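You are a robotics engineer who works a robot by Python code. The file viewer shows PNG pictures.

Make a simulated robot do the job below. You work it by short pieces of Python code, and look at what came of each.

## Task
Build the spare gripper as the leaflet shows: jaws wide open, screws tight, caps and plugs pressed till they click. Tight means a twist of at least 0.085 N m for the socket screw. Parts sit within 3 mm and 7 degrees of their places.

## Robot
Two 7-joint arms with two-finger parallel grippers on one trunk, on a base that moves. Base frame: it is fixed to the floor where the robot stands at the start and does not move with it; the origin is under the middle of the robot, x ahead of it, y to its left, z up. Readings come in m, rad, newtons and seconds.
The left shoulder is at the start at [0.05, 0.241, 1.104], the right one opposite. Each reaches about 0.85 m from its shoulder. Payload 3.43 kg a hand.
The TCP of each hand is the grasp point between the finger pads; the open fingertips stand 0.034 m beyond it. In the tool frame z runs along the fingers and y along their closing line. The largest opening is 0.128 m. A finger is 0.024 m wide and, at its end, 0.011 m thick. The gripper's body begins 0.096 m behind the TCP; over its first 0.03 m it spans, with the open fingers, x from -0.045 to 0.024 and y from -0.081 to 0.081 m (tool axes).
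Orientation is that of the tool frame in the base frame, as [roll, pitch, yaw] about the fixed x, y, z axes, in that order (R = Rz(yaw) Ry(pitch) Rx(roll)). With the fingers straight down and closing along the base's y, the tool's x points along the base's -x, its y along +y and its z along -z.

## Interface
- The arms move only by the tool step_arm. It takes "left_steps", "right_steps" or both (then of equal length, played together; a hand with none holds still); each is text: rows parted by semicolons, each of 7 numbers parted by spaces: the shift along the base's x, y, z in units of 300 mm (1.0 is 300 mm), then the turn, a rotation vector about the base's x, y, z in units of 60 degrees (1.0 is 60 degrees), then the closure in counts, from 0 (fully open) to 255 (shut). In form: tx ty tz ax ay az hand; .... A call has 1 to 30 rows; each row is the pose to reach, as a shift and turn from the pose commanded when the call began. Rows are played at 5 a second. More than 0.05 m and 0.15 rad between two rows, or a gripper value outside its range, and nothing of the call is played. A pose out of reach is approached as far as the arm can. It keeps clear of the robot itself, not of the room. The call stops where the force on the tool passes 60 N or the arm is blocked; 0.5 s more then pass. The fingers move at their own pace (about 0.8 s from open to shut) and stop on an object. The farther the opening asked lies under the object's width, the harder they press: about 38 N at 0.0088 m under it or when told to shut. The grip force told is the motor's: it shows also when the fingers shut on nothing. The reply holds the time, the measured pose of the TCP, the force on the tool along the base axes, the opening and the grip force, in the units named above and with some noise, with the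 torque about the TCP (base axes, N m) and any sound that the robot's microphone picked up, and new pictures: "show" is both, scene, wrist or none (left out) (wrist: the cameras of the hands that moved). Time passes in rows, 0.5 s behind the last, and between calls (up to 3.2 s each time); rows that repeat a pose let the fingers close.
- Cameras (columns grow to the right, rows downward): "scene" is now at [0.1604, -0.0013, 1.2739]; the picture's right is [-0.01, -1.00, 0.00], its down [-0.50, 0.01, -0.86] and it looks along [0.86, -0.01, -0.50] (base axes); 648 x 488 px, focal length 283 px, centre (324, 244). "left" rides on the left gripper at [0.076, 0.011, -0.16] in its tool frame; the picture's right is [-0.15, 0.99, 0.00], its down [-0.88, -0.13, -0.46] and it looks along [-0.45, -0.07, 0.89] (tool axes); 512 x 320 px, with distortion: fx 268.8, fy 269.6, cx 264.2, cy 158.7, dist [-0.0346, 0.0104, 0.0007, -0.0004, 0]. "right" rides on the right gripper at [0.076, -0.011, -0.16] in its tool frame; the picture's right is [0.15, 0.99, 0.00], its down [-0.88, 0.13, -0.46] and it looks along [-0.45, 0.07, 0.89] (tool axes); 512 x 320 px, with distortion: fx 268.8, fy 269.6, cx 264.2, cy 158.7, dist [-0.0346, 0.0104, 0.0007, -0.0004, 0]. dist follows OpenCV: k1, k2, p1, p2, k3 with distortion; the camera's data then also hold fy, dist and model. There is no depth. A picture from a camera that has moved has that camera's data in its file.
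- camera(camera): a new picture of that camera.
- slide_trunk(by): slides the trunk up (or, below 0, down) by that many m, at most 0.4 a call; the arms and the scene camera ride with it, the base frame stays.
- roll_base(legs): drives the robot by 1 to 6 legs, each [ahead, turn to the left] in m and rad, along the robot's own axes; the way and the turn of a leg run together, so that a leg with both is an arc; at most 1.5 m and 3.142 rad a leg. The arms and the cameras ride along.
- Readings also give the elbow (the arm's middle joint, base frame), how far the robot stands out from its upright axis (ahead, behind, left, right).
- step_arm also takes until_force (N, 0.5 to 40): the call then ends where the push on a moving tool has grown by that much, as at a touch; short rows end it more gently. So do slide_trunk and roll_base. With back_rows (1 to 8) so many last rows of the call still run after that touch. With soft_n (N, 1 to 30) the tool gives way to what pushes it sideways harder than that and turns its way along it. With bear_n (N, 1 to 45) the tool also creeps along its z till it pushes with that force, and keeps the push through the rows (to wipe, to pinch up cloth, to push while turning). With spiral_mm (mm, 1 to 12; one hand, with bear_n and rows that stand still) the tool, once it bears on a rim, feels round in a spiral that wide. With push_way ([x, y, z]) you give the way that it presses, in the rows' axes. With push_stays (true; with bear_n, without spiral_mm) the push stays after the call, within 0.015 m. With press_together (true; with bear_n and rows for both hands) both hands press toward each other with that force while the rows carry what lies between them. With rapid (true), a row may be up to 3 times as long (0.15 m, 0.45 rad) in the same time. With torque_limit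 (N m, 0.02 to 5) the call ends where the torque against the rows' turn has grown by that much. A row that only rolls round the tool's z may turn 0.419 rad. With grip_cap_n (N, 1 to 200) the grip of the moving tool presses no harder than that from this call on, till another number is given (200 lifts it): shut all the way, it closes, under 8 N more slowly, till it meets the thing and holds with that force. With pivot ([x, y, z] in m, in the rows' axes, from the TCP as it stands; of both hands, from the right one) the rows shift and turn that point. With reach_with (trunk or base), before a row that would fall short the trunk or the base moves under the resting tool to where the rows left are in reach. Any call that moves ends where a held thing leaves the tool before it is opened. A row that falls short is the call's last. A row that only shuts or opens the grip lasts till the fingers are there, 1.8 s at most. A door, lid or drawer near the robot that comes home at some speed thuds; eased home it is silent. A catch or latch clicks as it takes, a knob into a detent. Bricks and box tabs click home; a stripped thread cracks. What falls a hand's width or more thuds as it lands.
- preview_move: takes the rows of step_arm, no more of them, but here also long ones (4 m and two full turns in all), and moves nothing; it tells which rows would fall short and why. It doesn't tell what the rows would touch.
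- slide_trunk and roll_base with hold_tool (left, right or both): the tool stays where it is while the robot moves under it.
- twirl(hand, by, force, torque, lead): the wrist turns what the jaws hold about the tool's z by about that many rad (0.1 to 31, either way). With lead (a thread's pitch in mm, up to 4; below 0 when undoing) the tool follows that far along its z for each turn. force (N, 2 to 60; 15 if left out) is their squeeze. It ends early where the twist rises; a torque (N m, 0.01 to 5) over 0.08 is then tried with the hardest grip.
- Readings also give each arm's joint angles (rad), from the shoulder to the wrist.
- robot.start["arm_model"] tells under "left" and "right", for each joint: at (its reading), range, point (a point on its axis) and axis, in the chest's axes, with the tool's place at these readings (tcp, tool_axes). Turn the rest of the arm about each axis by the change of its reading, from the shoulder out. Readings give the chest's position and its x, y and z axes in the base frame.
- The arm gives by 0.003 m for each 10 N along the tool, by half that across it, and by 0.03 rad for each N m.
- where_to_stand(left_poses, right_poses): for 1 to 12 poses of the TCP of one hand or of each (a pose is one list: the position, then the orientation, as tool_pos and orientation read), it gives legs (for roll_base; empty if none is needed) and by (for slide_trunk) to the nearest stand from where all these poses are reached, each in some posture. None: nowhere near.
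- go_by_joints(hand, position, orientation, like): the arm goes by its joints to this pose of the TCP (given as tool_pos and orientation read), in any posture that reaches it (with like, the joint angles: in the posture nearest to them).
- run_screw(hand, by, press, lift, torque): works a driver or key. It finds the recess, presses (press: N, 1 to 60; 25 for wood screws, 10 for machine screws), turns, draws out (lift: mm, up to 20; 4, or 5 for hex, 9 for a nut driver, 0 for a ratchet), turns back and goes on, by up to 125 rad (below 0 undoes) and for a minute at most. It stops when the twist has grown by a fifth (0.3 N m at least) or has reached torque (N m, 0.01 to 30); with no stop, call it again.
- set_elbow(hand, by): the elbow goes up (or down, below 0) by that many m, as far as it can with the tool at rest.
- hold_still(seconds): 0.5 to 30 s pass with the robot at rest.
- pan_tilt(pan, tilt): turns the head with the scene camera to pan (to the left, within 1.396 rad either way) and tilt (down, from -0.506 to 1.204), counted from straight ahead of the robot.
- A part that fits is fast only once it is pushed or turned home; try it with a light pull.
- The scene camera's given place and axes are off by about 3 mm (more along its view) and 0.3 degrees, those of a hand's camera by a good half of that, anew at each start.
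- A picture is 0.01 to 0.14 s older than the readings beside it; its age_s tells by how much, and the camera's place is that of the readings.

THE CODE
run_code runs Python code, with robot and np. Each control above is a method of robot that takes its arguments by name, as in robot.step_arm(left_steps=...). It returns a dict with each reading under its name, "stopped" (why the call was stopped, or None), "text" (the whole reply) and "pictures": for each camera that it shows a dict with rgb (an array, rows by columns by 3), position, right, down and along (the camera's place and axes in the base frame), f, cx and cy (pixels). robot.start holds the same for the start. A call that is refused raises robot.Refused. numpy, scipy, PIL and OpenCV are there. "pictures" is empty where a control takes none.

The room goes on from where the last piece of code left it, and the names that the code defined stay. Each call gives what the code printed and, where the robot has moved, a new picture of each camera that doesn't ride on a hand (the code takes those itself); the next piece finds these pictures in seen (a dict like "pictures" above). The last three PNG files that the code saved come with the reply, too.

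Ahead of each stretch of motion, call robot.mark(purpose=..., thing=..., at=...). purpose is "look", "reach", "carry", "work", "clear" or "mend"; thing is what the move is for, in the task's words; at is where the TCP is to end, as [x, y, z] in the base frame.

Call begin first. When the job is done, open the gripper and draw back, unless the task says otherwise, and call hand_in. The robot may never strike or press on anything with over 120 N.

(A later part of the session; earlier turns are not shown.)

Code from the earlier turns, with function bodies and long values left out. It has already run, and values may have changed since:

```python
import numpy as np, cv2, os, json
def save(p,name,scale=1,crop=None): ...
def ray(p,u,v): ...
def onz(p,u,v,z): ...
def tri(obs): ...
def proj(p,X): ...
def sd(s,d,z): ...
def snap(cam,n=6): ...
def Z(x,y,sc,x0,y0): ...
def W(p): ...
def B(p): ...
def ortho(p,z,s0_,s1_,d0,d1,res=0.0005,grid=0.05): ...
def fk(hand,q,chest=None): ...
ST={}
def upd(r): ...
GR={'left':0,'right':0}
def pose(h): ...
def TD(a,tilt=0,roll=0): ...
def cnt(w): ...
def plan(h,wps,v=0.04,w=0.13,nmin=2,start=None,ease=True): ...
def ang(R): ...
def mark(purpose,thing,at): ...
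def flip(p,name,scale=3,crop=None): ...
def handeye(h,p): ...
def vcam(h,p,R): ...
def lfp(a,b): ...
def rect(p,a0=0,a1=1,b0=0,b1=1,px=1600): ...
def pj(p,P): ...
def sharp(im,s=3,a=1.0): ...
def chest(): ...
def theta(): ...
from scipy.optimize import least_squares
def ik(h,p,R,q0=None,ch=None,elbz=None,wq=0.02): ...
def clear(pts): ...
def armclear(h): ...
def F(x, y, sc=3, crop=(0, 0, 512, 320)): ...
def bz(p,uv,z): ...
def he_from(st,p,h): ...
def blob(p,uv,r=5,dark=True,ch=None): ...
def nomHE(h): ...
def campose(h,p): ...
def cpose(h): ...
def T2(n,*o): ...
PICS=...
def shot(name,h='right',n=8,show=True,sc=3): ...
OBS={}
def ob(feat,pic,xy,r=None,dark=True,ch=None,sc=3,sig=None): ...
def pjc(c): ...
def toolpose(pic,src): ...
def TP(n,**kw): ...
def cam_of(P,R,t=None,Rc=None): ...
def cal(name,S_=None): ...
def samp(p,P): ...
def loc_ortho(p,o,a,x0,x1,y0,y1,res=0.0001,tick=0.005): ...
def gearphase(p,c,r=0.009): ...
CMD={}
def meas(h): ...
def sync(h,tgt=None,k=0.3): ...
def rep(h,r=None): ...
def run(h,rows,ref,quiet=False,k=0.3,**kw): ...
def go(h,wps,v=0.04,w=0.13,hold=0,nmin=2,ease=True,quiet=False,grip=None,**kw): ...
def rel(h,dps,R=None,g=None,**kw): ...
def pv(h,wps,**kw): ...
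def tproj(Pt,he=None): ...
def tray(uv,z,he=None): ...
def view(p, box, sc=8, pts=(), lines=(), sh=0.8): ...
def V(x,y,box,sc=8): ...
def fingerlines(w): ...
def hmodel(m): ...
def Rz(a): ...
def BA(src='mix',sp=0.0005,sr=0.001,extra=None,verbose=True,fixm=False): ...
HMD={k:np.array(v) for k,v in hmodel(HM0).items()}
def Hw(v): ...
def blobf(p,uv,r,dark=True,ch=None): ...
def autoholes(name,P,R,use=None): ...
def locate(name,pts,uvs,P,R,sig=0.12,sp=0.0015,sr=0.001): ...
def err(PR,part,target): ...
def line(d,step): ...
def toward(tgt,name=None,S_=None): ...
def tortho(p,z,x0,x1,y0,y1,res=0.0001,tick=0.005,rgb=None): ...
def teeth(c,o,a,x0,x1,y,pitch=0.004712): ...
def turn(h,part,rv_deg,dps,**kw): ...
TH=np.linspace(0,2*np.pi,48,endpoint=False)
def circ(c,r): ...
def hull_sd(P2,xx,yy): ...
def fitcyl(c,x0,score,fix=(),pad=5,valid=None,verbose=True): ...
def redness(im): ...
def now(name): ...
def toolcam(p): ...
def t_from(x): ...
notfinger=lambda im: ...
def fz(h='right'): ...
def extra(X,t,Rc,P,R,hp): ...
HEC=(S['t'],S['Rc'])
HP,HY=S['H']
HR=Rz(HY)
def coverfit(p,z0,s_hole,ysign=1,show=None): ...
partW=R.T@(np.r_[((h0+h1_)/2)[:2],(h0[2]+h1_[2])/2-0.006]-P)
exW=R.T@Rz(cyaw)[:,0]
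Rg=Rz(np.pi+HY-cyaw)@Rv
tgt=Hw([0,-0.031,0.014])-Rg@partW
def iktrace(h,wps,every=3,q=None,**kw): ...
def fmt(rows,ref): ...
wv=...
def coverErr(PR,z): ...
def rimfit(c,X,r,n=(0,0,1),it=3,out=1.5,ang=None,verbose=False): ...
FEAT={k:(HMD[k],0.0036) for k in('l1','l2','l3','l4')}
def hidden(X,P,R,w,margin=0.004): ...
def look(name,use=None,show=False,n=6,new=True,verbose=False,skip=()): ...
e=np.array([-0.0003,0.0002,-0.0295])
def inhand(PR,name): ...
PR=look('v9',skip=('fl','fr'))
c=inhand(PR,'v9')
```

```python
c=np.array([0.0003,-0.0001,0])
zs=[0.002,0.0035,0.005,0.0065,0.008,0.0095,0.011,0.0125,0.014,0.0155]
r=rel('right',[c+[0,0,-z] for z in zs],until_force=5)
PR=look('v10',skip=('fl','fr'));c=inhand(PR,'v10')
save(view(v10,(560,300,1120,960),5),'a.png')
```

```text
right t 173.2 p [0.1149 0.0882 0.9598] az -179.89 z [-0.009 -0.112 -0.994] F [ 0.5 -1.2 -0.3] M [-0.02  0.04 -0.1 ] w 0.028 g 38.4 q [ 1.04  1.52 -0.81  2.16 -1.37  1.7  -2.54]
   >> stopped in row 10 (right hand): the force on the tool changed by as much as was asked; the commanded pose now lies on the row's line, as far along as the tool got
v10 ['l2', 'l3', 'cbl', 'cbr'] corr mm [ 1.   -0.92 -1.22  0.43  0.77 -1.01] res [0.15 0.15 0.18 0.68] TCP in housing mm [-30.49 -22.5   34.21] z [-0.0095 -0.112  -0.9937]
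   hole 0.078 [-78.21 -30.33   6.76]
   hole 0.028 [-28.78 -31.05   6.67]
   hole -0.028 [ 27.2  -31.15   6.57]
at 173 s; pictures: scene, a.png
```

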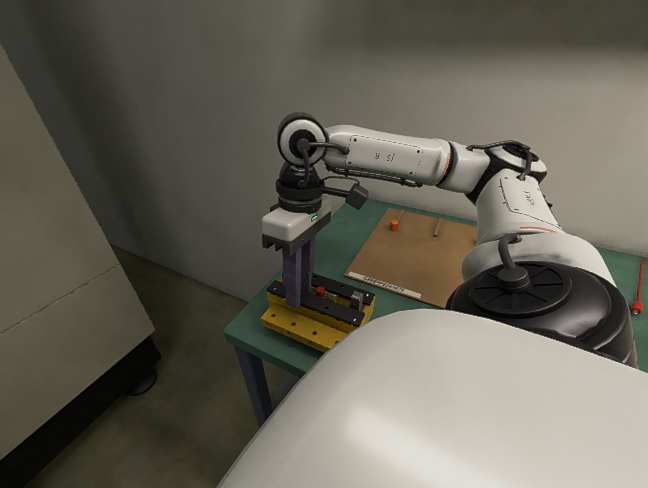

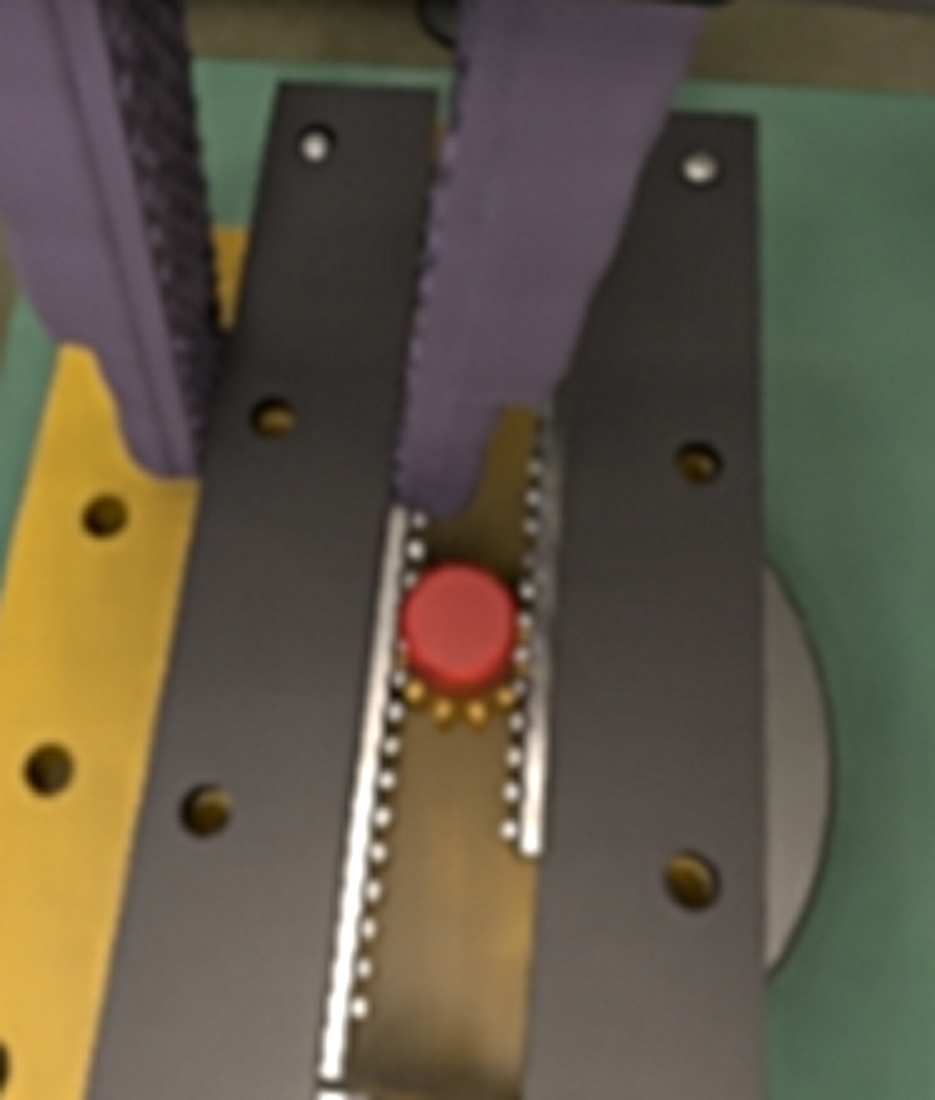

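```python
mark('clear','cover strip',[0.115,0.095,1.01])
zax=-CMD['right'][1][:,2]
r=rel('right',[zax*0,zax*0.012,zax*0.035,zax*0.05],g=[cnt(0.035),cnt(0.035),cnt(0.035),cnt(0.03)],quiet=True)
FEAT.pop('fl');FEAT.pop('fr')
FEAT.update({'cfl':(np.array([-0.028,-0.031,0.006]),0.0033),'cfr':(np.array([0.028,-0.031,0.006]),0.0033)})
PR=look('v11',verbose=True);save(view(v11,(500,300,1120,960),5),'a.png')
mark('reach','socket screw',[0.408,0.5073,0.9195])
go('right',[([0.17,0.22,1.015],TD(135)),([0.37,0.47,0.985],TD(92)),([0.408,0.5073,0.945],TD(90),cnt(0.02))],w=0.14)
shot('n1',show=False);save(view(n1,(560,380,1060,720),8),'b.png')
```

```text
rim [0.1257 0.0467 0.9004] r 3.70 n 48 mad 0.04
rim [0.1675 0.0469 0.9004] r 3.81 n 48 mad 0.04
rim [0.2093 0.0469 0.9004] r 3.77 n 48 mad 0.03
rim [0.1181 0.1408 0.9304] r 3.40 n 48 mad 0.08
rim [0.1738 0.1412 0.9304] r 3.50 n 48 mad 0.09
rim [0.1187 0.0789 0.9304] r 3.27 n 48 mad 0.06
rim [0.1745 0.079  0.9304] r 3.15 n 48 mad 0.04
v11 ['l2', 'l3', 'l4', 'cbl', 'cbr', 'cfl', 'cfr'] corr mm [ 0.16 -0.27 -1.48  0.54  0.45 -1.29] res [0.18 0.08 0.32 0.08 0.42 0.35 0.15] TCP in housing mm [-28.29 -16.51  83.03] z [-0.0118 -0.1123 -0.9936]
right t 180.2 p [0.4086 0.507  0.945 ] az 90.50 z [-0.005 -0.001 -1.   ] F [-0.3  0.2  0.9] M [-0.   -0.04 -0.01] w 0.0197 g 0.1 q [ 1.19  2.05 -1.39  0.96 -1.33  1.53 -2.71]
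n1 cam-derived [0.4082 0.5071 0.9456] az 90.57 [-0.0055 -0.0006 -1.    ]
at 180 s; pictures: scene, a.png, b.png
```

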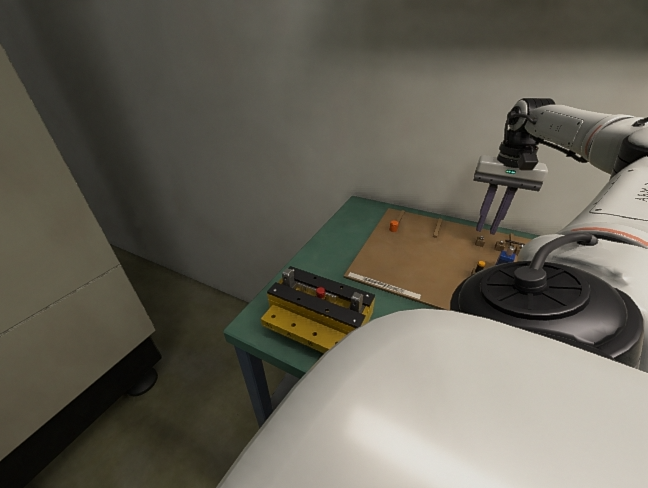

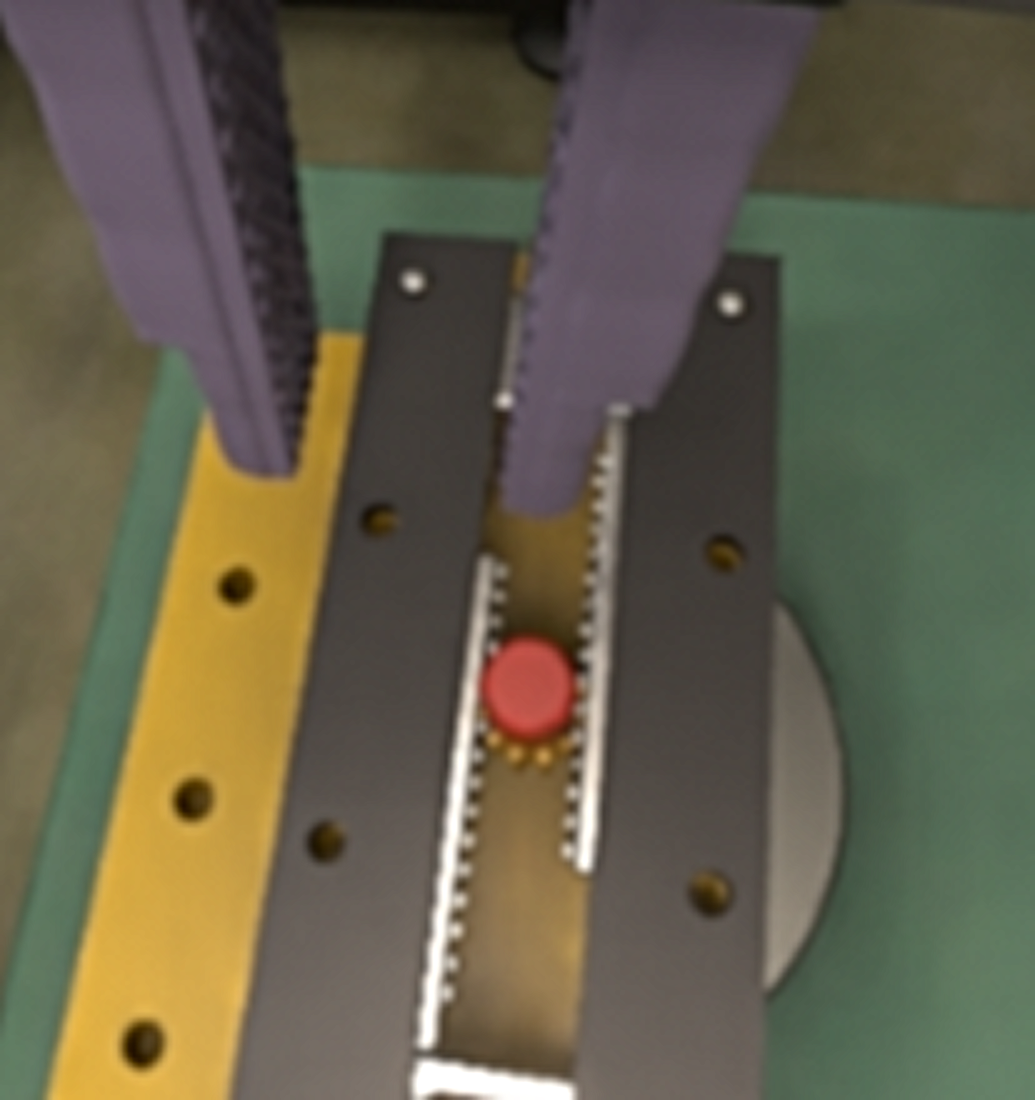

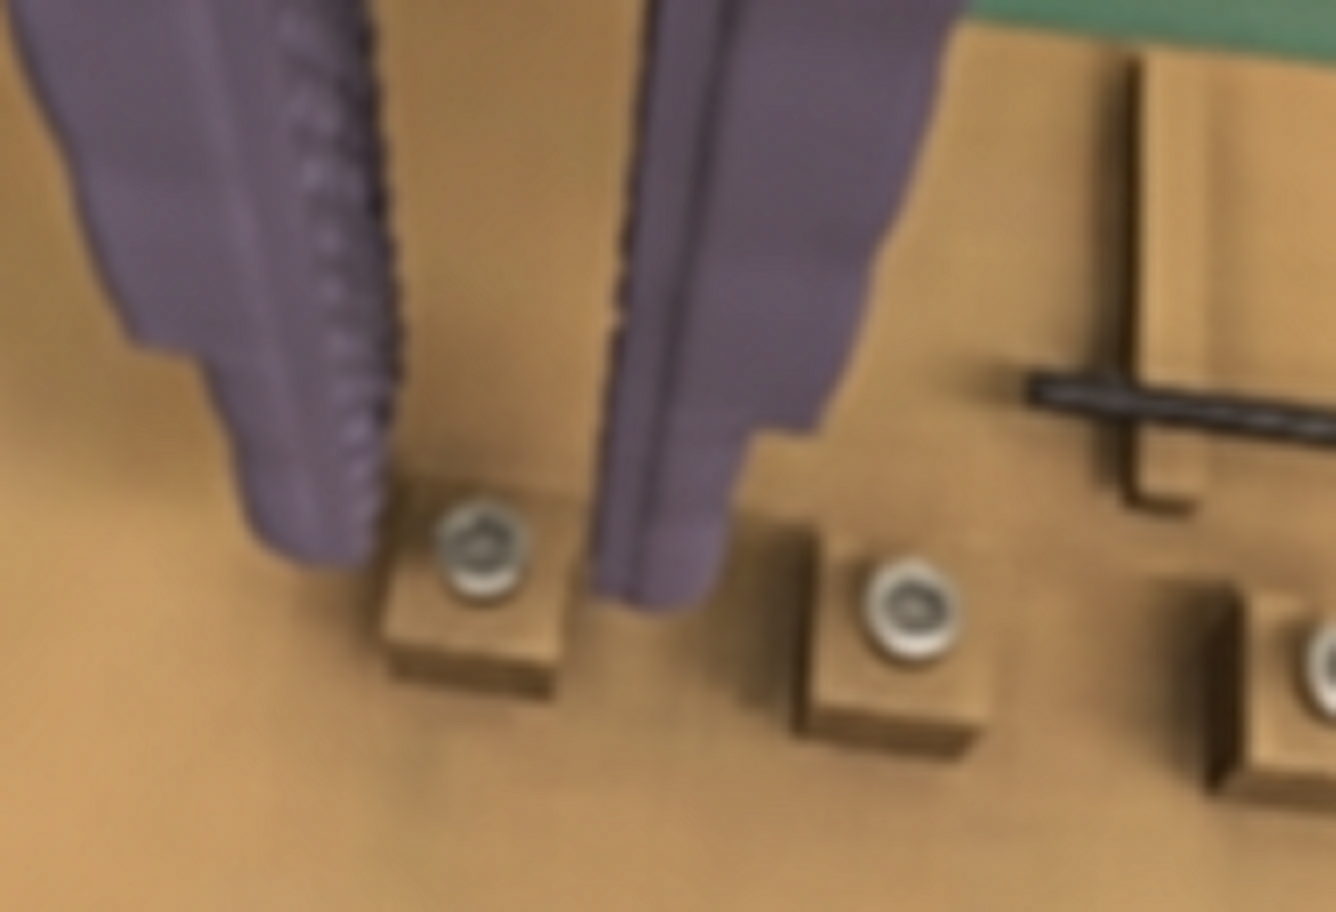

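```python
for k,xy in(('scr1',(483,548)),('scr2',(912,605))):
    OBS[k]['n1']=(blobf(n1,V(*xy,(560,380)),3.2),0.25)
OBS['keytip']['n1']=(np.array(V(1030,388,(560,380))),0.5)
S=BA('mix',fixm=True,extra=extra);HEC=(S['t'],S['Rc']);HP,HY=S['H'];HR=Rz(HY)
print(S['X']['scr1'],S['X']['scr2'],S['X']['keytip'],S['P']['n1'])
d=np.r_[S['X']['scr1'][:2],0]-np.r_[S['P']['n1'][:2],0];z=S['P']['n1'][2]
zs=[0.937,0.929,0.924,0.922,0.9205,0.919,0.9175,0.916,0.9145,0.913]
r=rel('right',[d+[0,0,q-z] for q in zs],R=TD(90),g=cnt(0.015),until_force=2.5)
shot('n2',show=False);save(view(n2,(600,420,900,680),10),'a.png')
```

```text
mix cost 119.5 he dt mm [ 0.76 -0.38  2.22] +- [0.25 0.23 0.8 ] drot deg [-0.061  0.112  0.17 ] rms px 0.216 
   model mm [27.99 31.01 63.   24.   21.01 63.01] H [0.1461 0.1099 0.9243] 0.21
[0.408  0.5068 0.8894] [0.4524 0.508  0.8894] [0.4664 0.5417 0.8751] [0.4089 0.5074 0.9453]
right t 182.4 p [0.4093 0.5075 0.9196] az 89.98 z [-0.005  0.    -1.   ] F [0.3 0.3 0.8] M [-0.02 -0.04  0.01] w 0.0148 g 0.1 q [ 1.22  2.04 -1.47  0.97 -1.32  1.48 -2.7 ]
   >> stopped in row 7 (right hand): the force on the tool changed by as much as was asked; the commanded pose now lies on the row's line, as far along as the tool got
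n2 cam-derived [0.4086 0.5075 0.9192] az 89.98 [-0.0034 -0.0002 -1.    ]
at 182 s; pictures: scene, a.png
```

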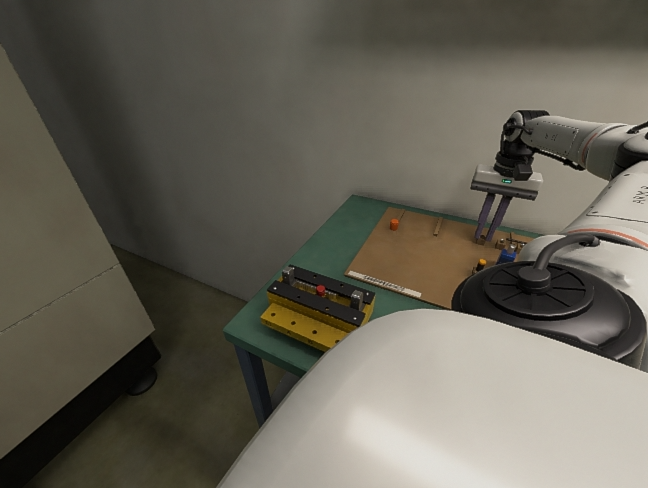

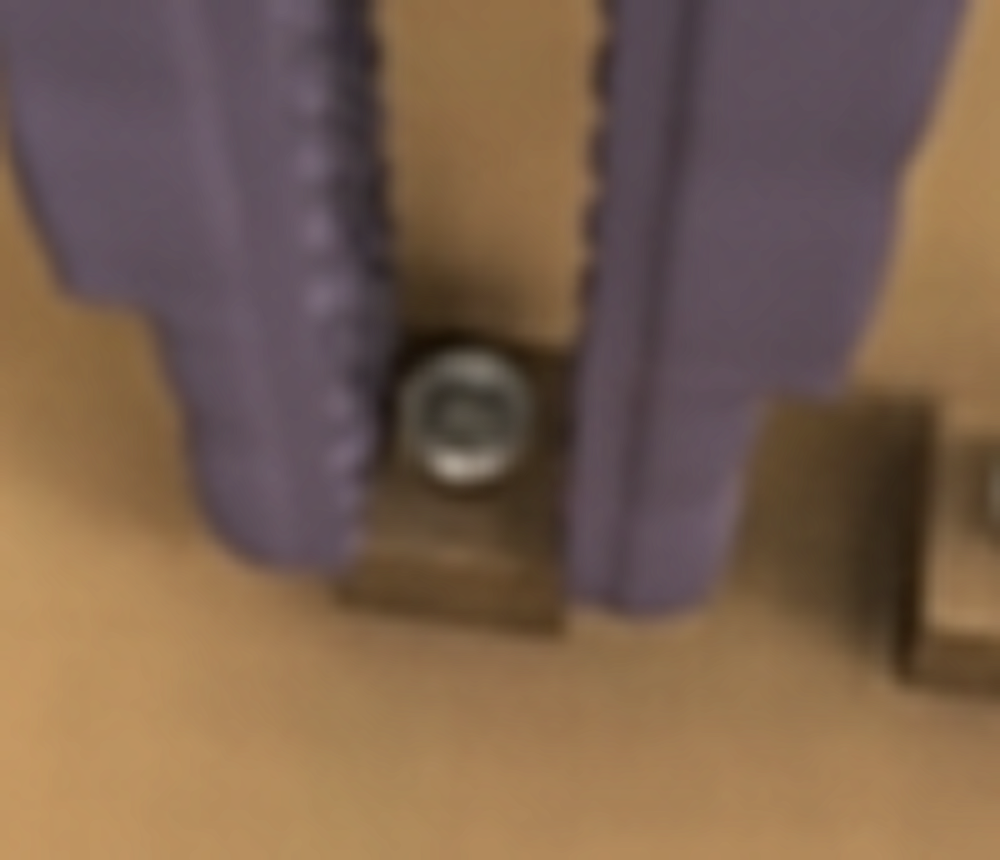

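```python
def headpos(p,z,guess=(0,0)):
    c=toolcam(p);Y=rimfit(c,[-guess[1],-guess[0],-z],0.0044,out=1.35,verbose=True)
    b=tray(blobf(p,tproj([guess[0],guess[1],z])[0],3.6),z);print('  socket blob',b, 'rim',None if Y is None else t_from(Y));return b
h=headpos(n2,0.029)
d=CMD['right'][1]@np.r_[h[:2],0]*0.7
r=rel('right',[d+[0,0,0.0007]]*2,g=[GR['right'],255])
shot('n3',show=False);h=headpos(n3,0.0297)
mark('carry','socket screw',Hw([-0.028,0.031,0.048]))
r=rel('right',[[0,0,0.004],[0,0,0.012],[0,0,0.024],[0,0,0.034]])
shot('n4',show=False);h=headpos(n4,0.0297)
save(np.hstack([view(n3,(660,460,840,680),10),view(n4,(660,460,840,680),10)]),'a.png')
```

```text
rim [-0.0011  0.0007 -0.029 ] r 5.03 n 43 mad 0.04
  socket blob [0.0006 0.001  0.029 ] rim [-0.0007  0.0011  0.029 ]
right t 183.3 p [0.4085 0.5064 0.9189] az 89.99 z [-0.006  0.    -1.   ] F [0.7 0.2 0.8] M [-0.03  0.04  0.  ] w 0.0082 g 38.2 q [ 1.22  2.04 -1.47  0.98 -1.32  1.48 -2.7 ]
n3 cam-derived [0.4093 0.5076 0.9182] az 89.99 [-0.0044 -0.0006 -1.    ]
rim [ 0.0005  0.0001 -0.0297] r 4.07 n 30 mad 0.18
  socket blob [0.0001 0.0005 0.0297] rim [-0.0001 -0.0005  0.0297]
right t 184.6 p [0.4085 0.5066 0.9538] az 89.98 z [-0.004  0.001 -1.   ] F [ 0.5 -0.5  0.1] M [ 0.04 -0.04 -0.03] w 0.0082 g 38.5 q [ 1.15  2.05 -1.34  0.96 -1.33  1.56 -2.7 ]
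n4 cam-derived [0.4081 0.5068 0.9537] az 89.98 [-0.0039  0.0008 -1.    ]
rim [-0.0004  0.0005 -0.0297] r 4.45 n 35 mad 0.19
  socket blob [0.0002 0.0004 0.0297] rim [-0.0005  0.0004  0.0297]
at 185 s; pictures: scene, a.png
```

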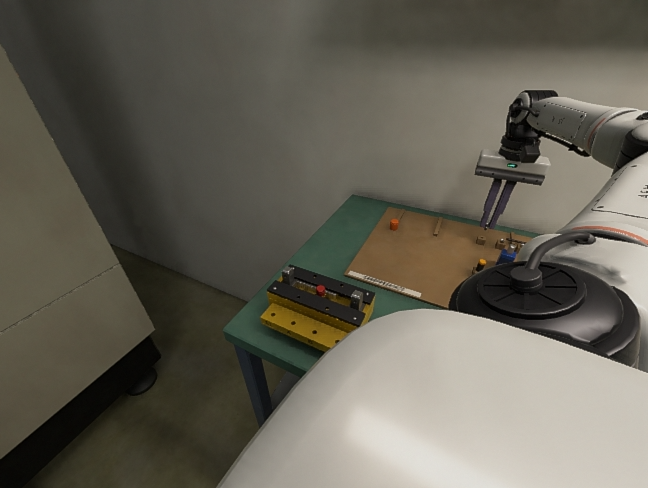

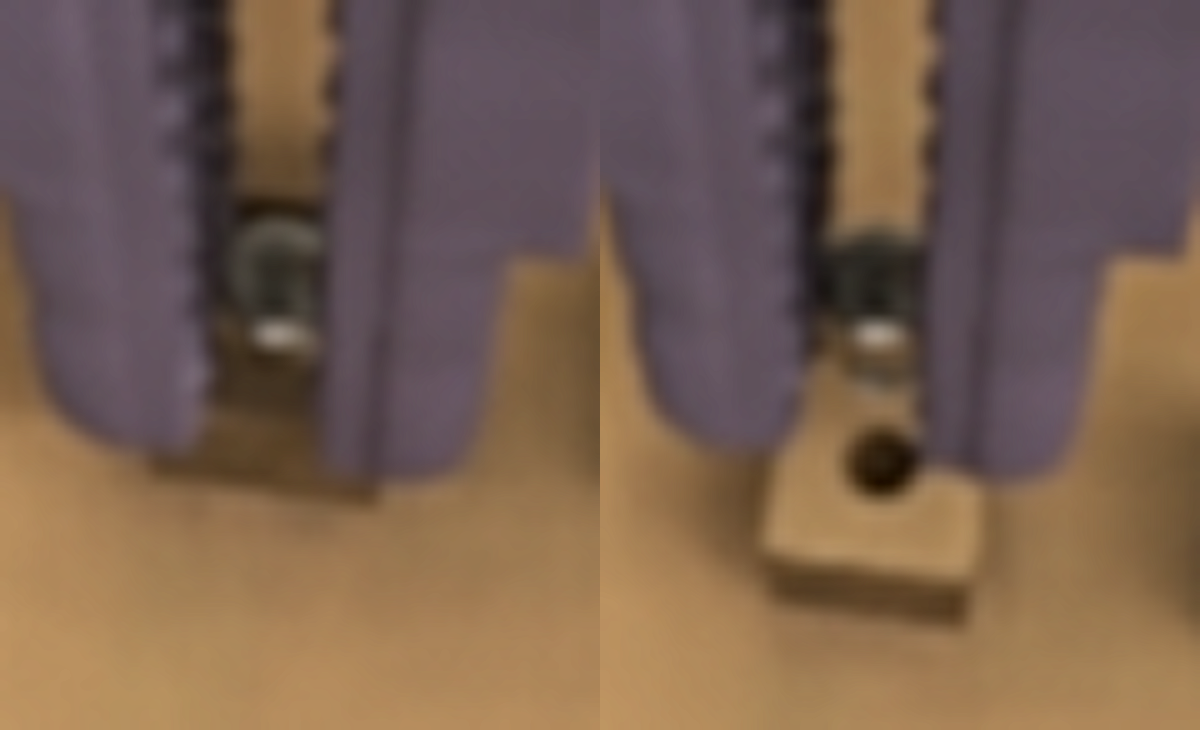

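```python
uv=V(280,392,(660,460),10)
for z in(0.042,0.044,0.046,0.048,0.05): print(tray(uv,z))
partS=np.array([0.0002,0.0002,0.046]);Rg=TD(90)
tgt=Hw([-0.028,0.031,0.012])-Rg@partS
go('right',[(CMD['right'][0]+[-0.04,-0.035,0.035],None),([0.17,0.23,1.015],None),(tgt+[0.002,0.006,0.022],Rg),(tgt,Rg)])
PR=look('n5',verbose=True,skip=('cbl',));e=err(PR,partS,[-0.028,0.031,0.006]);headpos(n5,0.0297)
save(view(n5,(560,420,1100,900),6),'a.png')
s=snap('scene');save(sharp(cv2.resize(s['rgb'][240:360,250:390],None,fx=8,fy=8,interpolation=cv2.INTER_CUBIC),8,0.5),'b.png')
```

```text
[ 0.0028 -0.0005  0.042 ]
[ 0.002  -0.0004  0.044 ]
[ 0.0013 -0.0002  0.046 ]
[ 0.0006 -0.0001  0.048 ]
[-0.0002 -0.      0.05  ]
right t 188.2 p [0.1182 0.1407 0.9813] az 89.91 z [ 0.001 -0.004 -1.   ] F [-0.4  0.6 -0.4] M [-0.02  0.04  0.01] w 0.0082 g 38.1 q [ 0.87  1.54 -0.56  2.08 -1.43  1.85 -1.08]
rim [0.0833 0.0466 0.9003] r 3.95 n 44 mad 0.05
rim [0.1738 0.141  0.9303] r 3.08 n 48 mad 0.03
rim [0.1184 0.079  0.9303] r 3.32 n 48 mad 0.05
rim [0.1743 0.0791 0.9303] r 3.21 n 48 mad 0.04
n5 ['l1', 'cbr', 'cfl', 'cfr'] corr mm [-0.12 -0.05  0.41  1.04 -0.45 -1.78] res [0.22 0.29 0.23 0.09] TCP in housing mm [-27.9   30.77  57.33] z [ 0.0016 -0.0034 -1.    ]
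   to go mm [ 0.03  0.59 -5.34]
rim [-0.0009  0.0009 -0.0297] r 4.76 n 34 mad 0.13
  socket blob [-0.0004  0.0004  0.0297] rim [-0.0009  0.0009  0.0297]
at 188 s; pictures: scene, a.png, b.png
```

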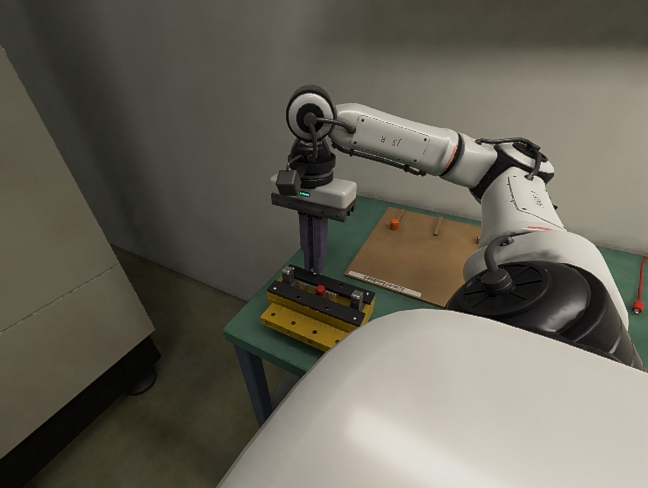

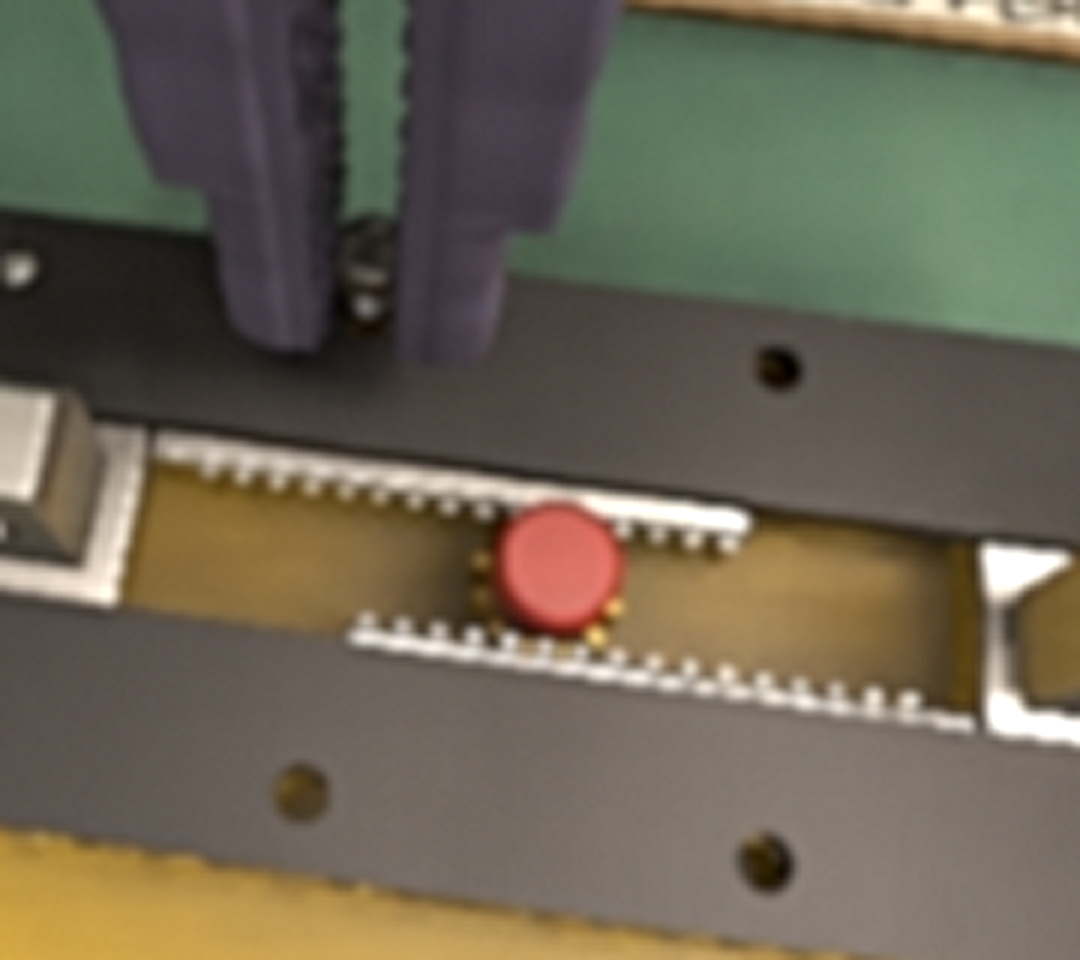

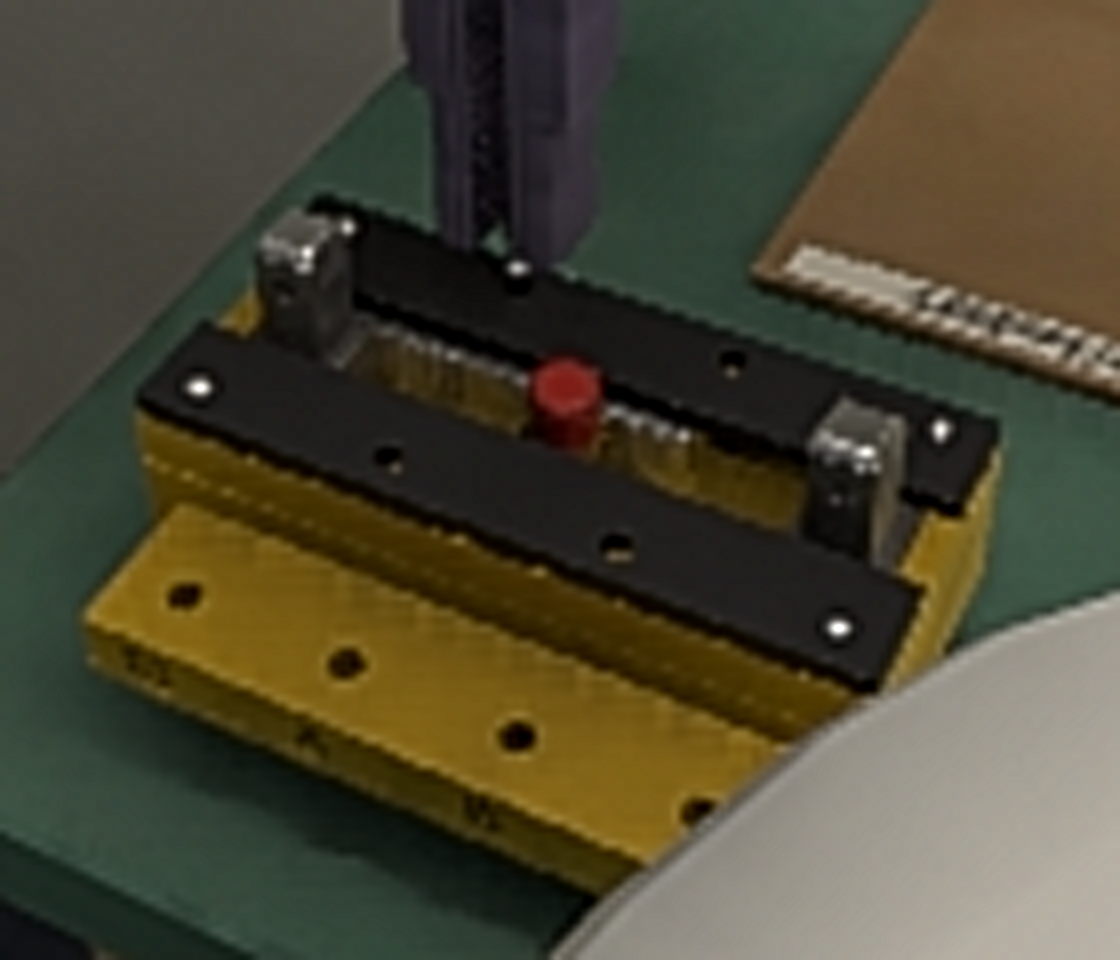

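```python
c=np.array([0.0001,0.0003,0])
zs=[0.003,0.0055,0.0075,0.0095,0.011,0.0125,0.014,0.0155,0.017]
r=rel('right',[c+[0,0,-z] for z in zs],until_force=2.5)
PR=look('n6',skip=('cbl',));e=err(PR,partS,[-0.028,0.031,0.0]);headpos(n6,0.0297)
save(view(n6,(560,420,1100,900),6),'a.png')
```

```text
right t 190.3 p [0.1179 0.1407 0.9689] az 89.95 z [-0.    -0.004 -1.   ] F [0.7 0.4 0. ] M [ 0.05  0.   -0.03] w 0.0082 g 37.8 q [ 0.84  1.56 -0.58  2.09 -1.44  1.8  -1.08]
   >> stopped in row 8 (right hand): the force on the tool changed by as much as was asked; the commanded pose now lies on the row's line, as far along as the tool got
n6 ['l1', 'cbr', 'cfl', 'cfr'] corr mm [ 0.6  -0.44 -0.11  1.13 -0.47 -2.07] res [0.2  0.36 0.22 0.12] TCP in housing mm [-27.55  30.42  44.42] z [ 0.     -0.0033 -1.    ]
   to go mm [-0.25  0.92  1.58]
  socket blob [0.0019 0.0032 0.0297] rim None
at 190 s; pictures: scene, a.png
```

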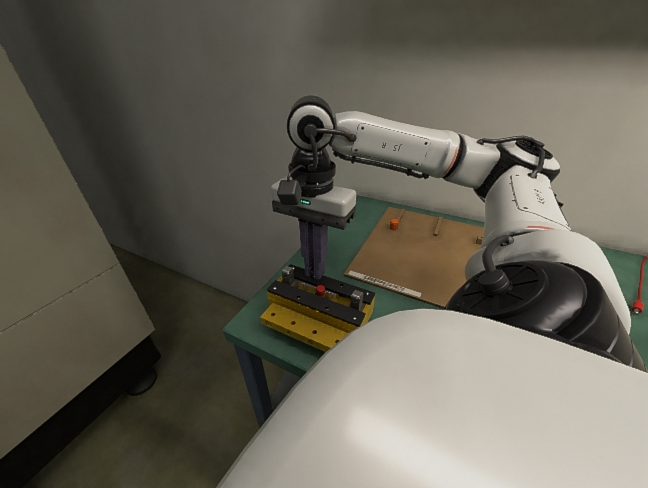

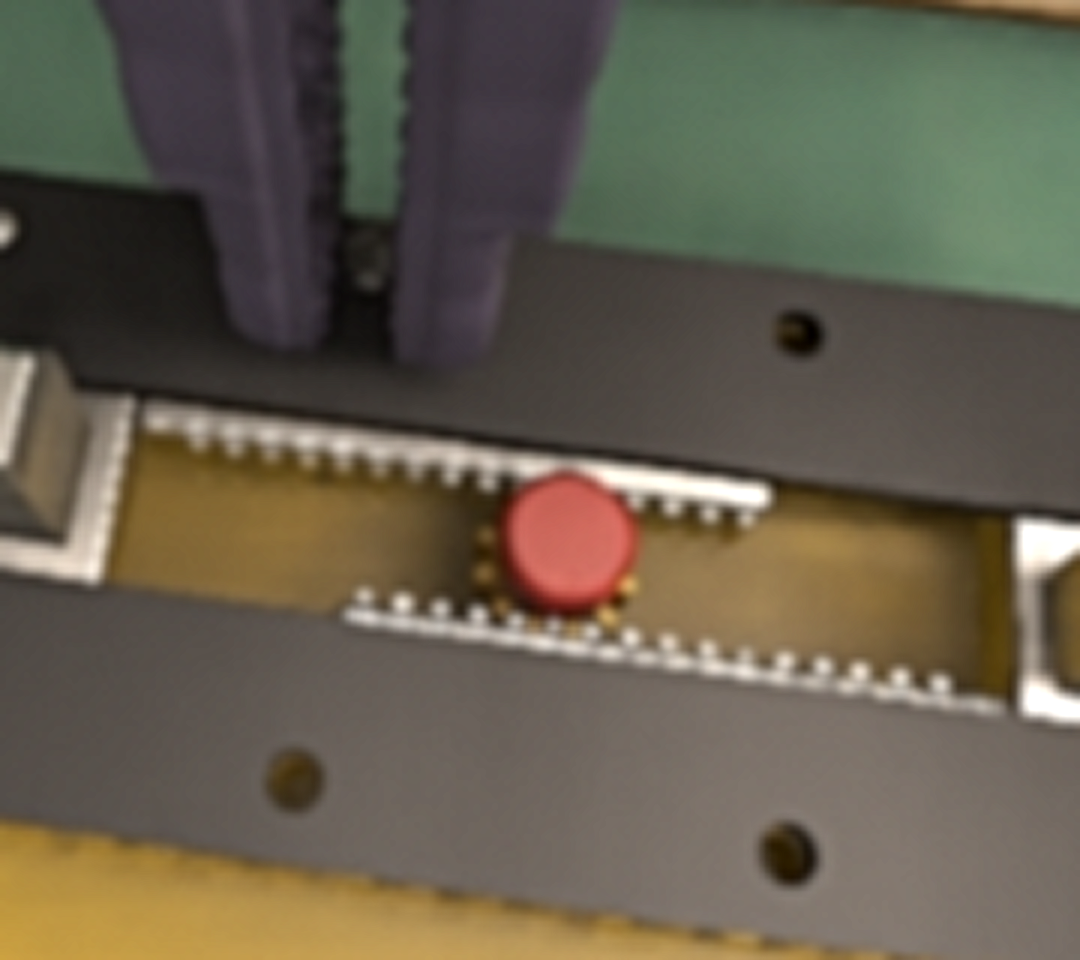

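```python
mark('work','socket screw',Hw([-0.028,0.031,0.0405]))
def rollrows(h,angs,dz=None,shift=(0,0,0),g=None):
    p0,R0=CMD[h];return [(p0+np.array(shift)+R0[:,2]*(0 if dz is None else dz[i]),R0@Rz(a),GR[h] if g is None else g) for i,a in enumerate(angs)],(p0,R0)
r=rel('right',[[-0.0001,0.0003,-0.0003],[-0.0002,0.0006,-0.0008]])
z0=meas('right')[0][2]
rows,ref=rollrows('right',np.arange(1,11)*0.314)
r=run('right',rows,ref,bear_n=3,torque_limit=0.15)
PR=look('n7',skip=('cbl',));print('sank',z0-meas('right')[0][2])
flip(n7,'a.png',2)
```

```text
right t 190.9 p [0.1178 0.1408 0.9688] az 89.97 z [ 0.001 -0.006 -1.   ] F [ 1.2 -2.   2.4] M [-0.06 -0.04  0.03] w 0.0082 g 38.2 q [ 0.84  1.56 -0.58  2.09 -1.44  1.8  -1.09]
right t 193.5 p [0.1179 0.1415 0.9685] az -90.00 z [-0.007 -0.003 -1.   ] F [2.1 2.  3.1] M [ 0.03 -0.03  0.  ] w 0.0082 g 38.1 q [ 0.79  1.57 -0.54  2.1  -1.44  1.78  2.05]
too few holes ['cbr']
sank 0.00036389273570724967
at 194 s; pictures: scene, a.png
```

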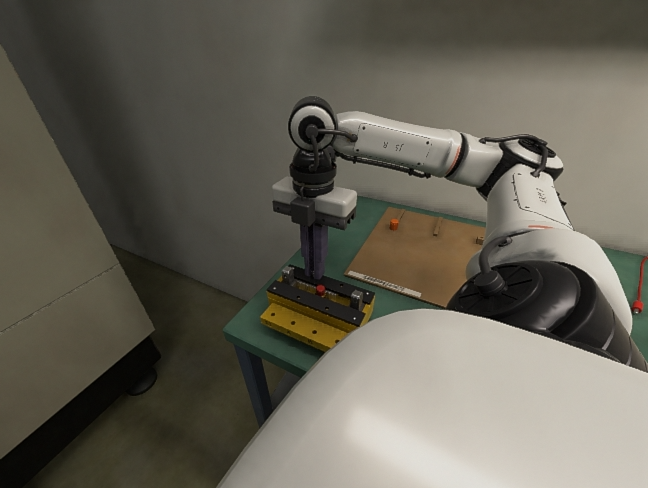

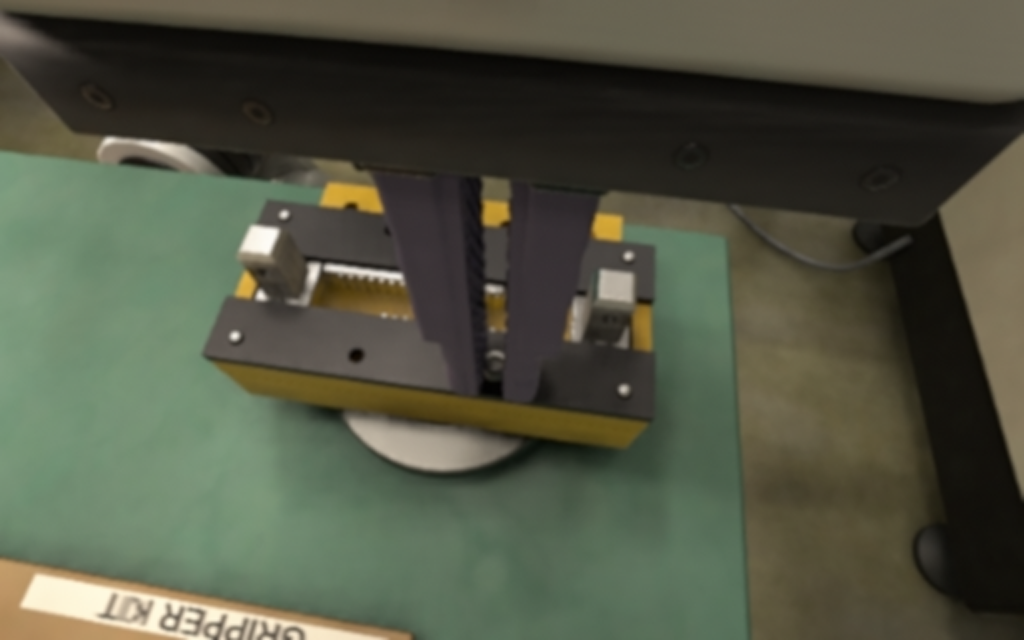

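```python
def twirl(h='right',**kw):
    z0=meas(h)[0];r=upd(robot.twirl(hand=h,**kw));GR[h]=round(cnt(ST[h+'_width']));sync(h);rep(h,r);print('   moved mm',np.round((meas(h)[0]-z0)*1e3,2));return r
r=twirl(by=19,lead=0.8,force=15)
PR=look('n8',skip=('cbl',));save(view(n8,(560,420,1000,720),8),'a.png')
```

```text
right t 256.4 p [0.1179 0.1408 0.9638] az -99.29 z [-0.01   0.001 -1.   ] F [-0.6 -0.  -0.6] M [0.02 0.01 0.02] w 0.0155 g 0.1 q [ 0.41  1.61 -0.2   2.11 -1.44  1.73  2.21]
   >> left_mean force: [-0.08, 0.09, -0.2]
   >> right_mean force: [-0.07, 0.01, -0.1]
   >> fingers rolled: 19.007
   >> strokes: 7
   moved mm [ 0.02 -0.74 -4.68]
n8 ['cbr', 'cfl'] corr mm [ 0.33 -0.08  0.92  0.05 -0.11 -0.33] res [0.05 0.05] TCP in housing mm [-27.77  30.82  40.39] z [-0.0097  0.001  -1.    ]
at 256 s; pictures: scene, a.png
```

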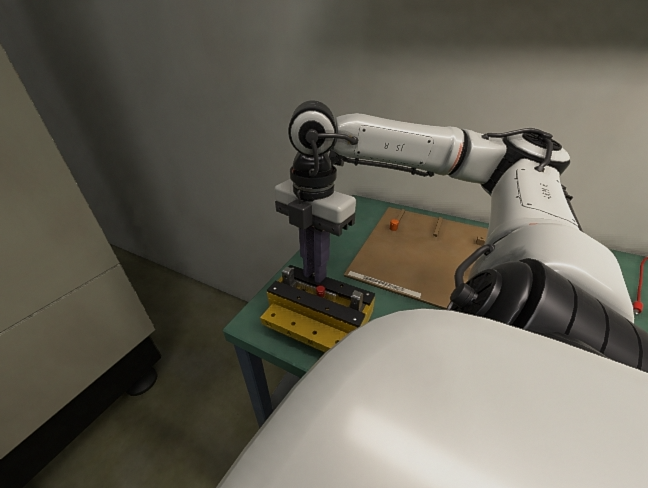

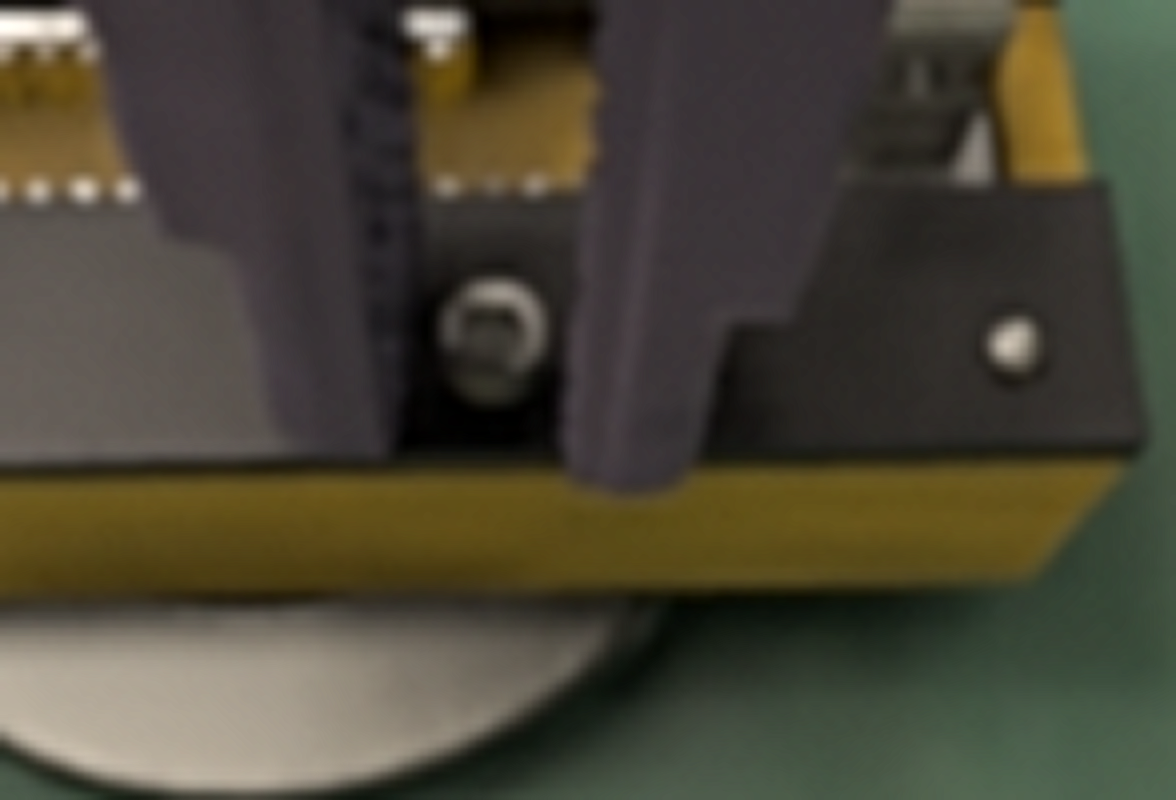

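```python
def headz(name,PR,hole,zs=(0.011,0.012,0.013,0.014,0.015)):
    c=dict(cam_of(*PR),rgb=PICS[name][0]['rgb'])
    return np.hstack([loc_ortho(c,Hw([hole[0],hole[1],z]),np.degrees(HY),-0.008,0.008,-0.008,0.008,res=0.00005,tick=0.004) for z in zs])
im=headz('n8',PR,(-0.028,0.031))
for i in range(5): cv2.circle(im,(160+320*i,160),85,(255,0,0),1)
save(im,'a.png')
s=snap('scene');save(sharp(cv2.resize(s['rgb'][250:320,280:350],None,fx=12,fy=12,interpolation=cv2.INTER_CUBIC),12,0.5),'b.png')
```

```text
at 256 s; pictures: a.png, b.png
```

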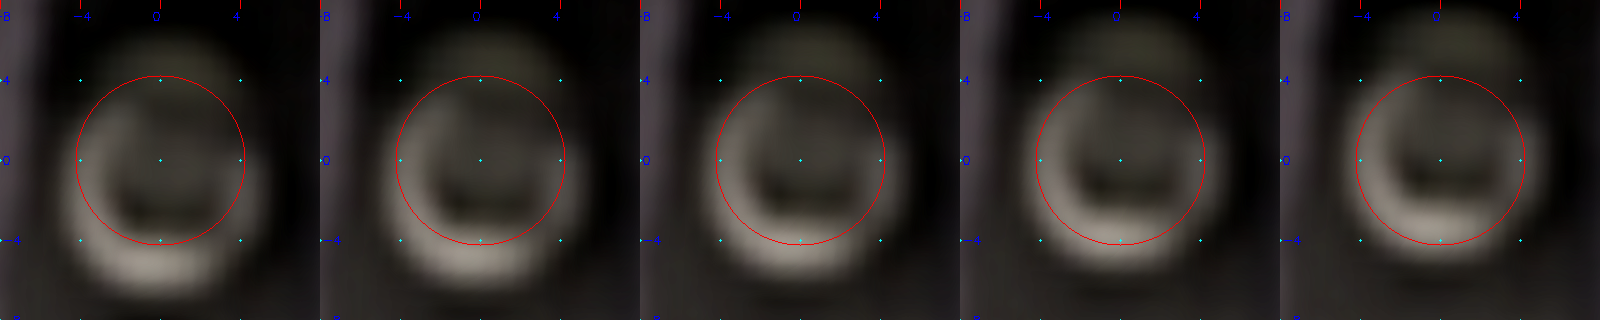

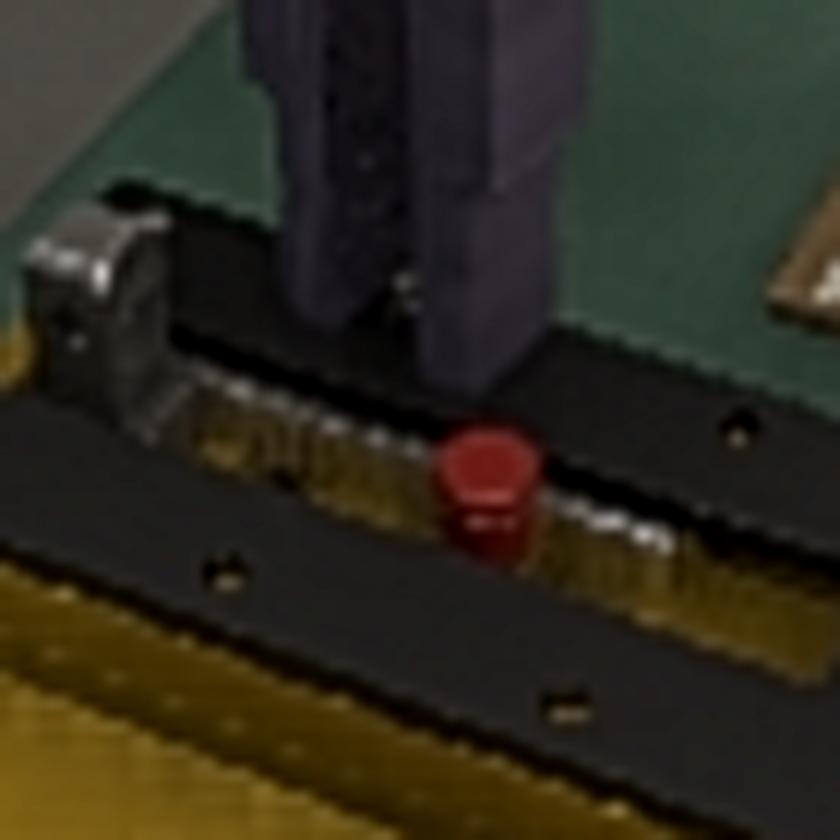

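```python
r=rel('right',[[0,0,0],[0,0,0.001],[0,0,0.0018],[0,0,0.0018],[0,0,0.0018]],g=[255]*5)
PR=look('n9',skip=('cbl',))
```

```text
right t 258.0 p [0.1179 0.1407 0.9638] az -99.30 z [-0.01   0.002 -1.   ] F [ 0.1  1.8 -6.8] M [0.1  0.04 0.04] w 0.0082 g 38.4 q [ 0.41  1.6  -0.19  2.11 -1.44  1.74  2.22]
   >> left_mean force: [0.01, 0.43, -0.02]
   >> right_mean force: [0.45, 1.99, -5.35]
n9 ['l4', 'cbr'] corr mm [ 0.64 -0.46  0.03  0.07 -0.    0.02] res [0.02 0.02] TCP in housing mm [-27.44  30.43  39.54] z [-0.0096  0.0023 -1.    ]
at 258 s; pictures: scene
```

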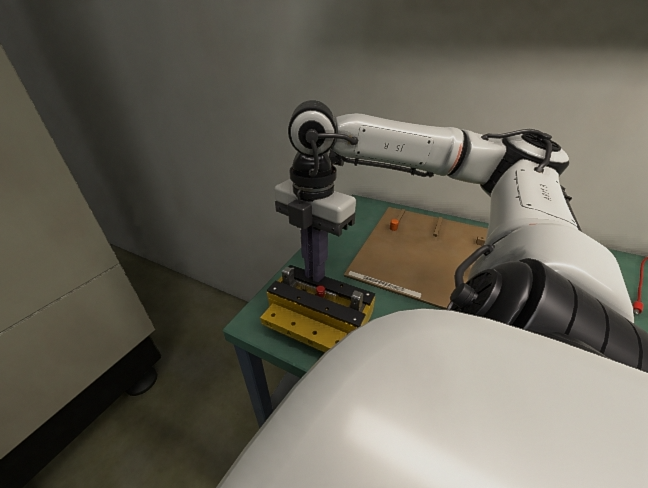

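```python
r=twirl(by=22,lead=0.5,force=15,torque=0.15)
PR=look('n10',skip=('cbl',));im=headz('n10',PR,(-0.028,0.031),(0.009,0.010,0.011,0.012,0.013))
for i in range(5): cv2.circle(im,(160+320*i,160),85,(255,0,0),1)
save(im,'a.png')
```

```text
right t 318.4 p [0.118  0.1407 0.9638] az -107.36 z [-0.018  0.004 -1.   ] F [ 0.5 -0.2  0.3] M [-0.01 -0.01  0.  ] w 0.0161 g 0.0 q [ 0.32  1.68 -0.15  2.12 -1.4   1.65  2.34]
   >> left_mean force: [0.12, -0.19, -0.02]
   >> right_mean force: [0.25, 0.06, 0.0]
   >> fingers rolled: 12.392
   >> strokes: 7
   >> stopped: the twist at the wrist rose to the torque asked for
   moved mm [ 0.07 -0.01  0.01]
n10 ['l4', 'cbr'] corr mm [ 0.41  0.6   1.47 -0.38  0.03 -0.86] res [0.11 0.08] TCP in housing mm [-27.6   31.48  40.99] z [-0.0182  0.0036 -0.9998]
at 318 s; pictures: scene, a.png
```

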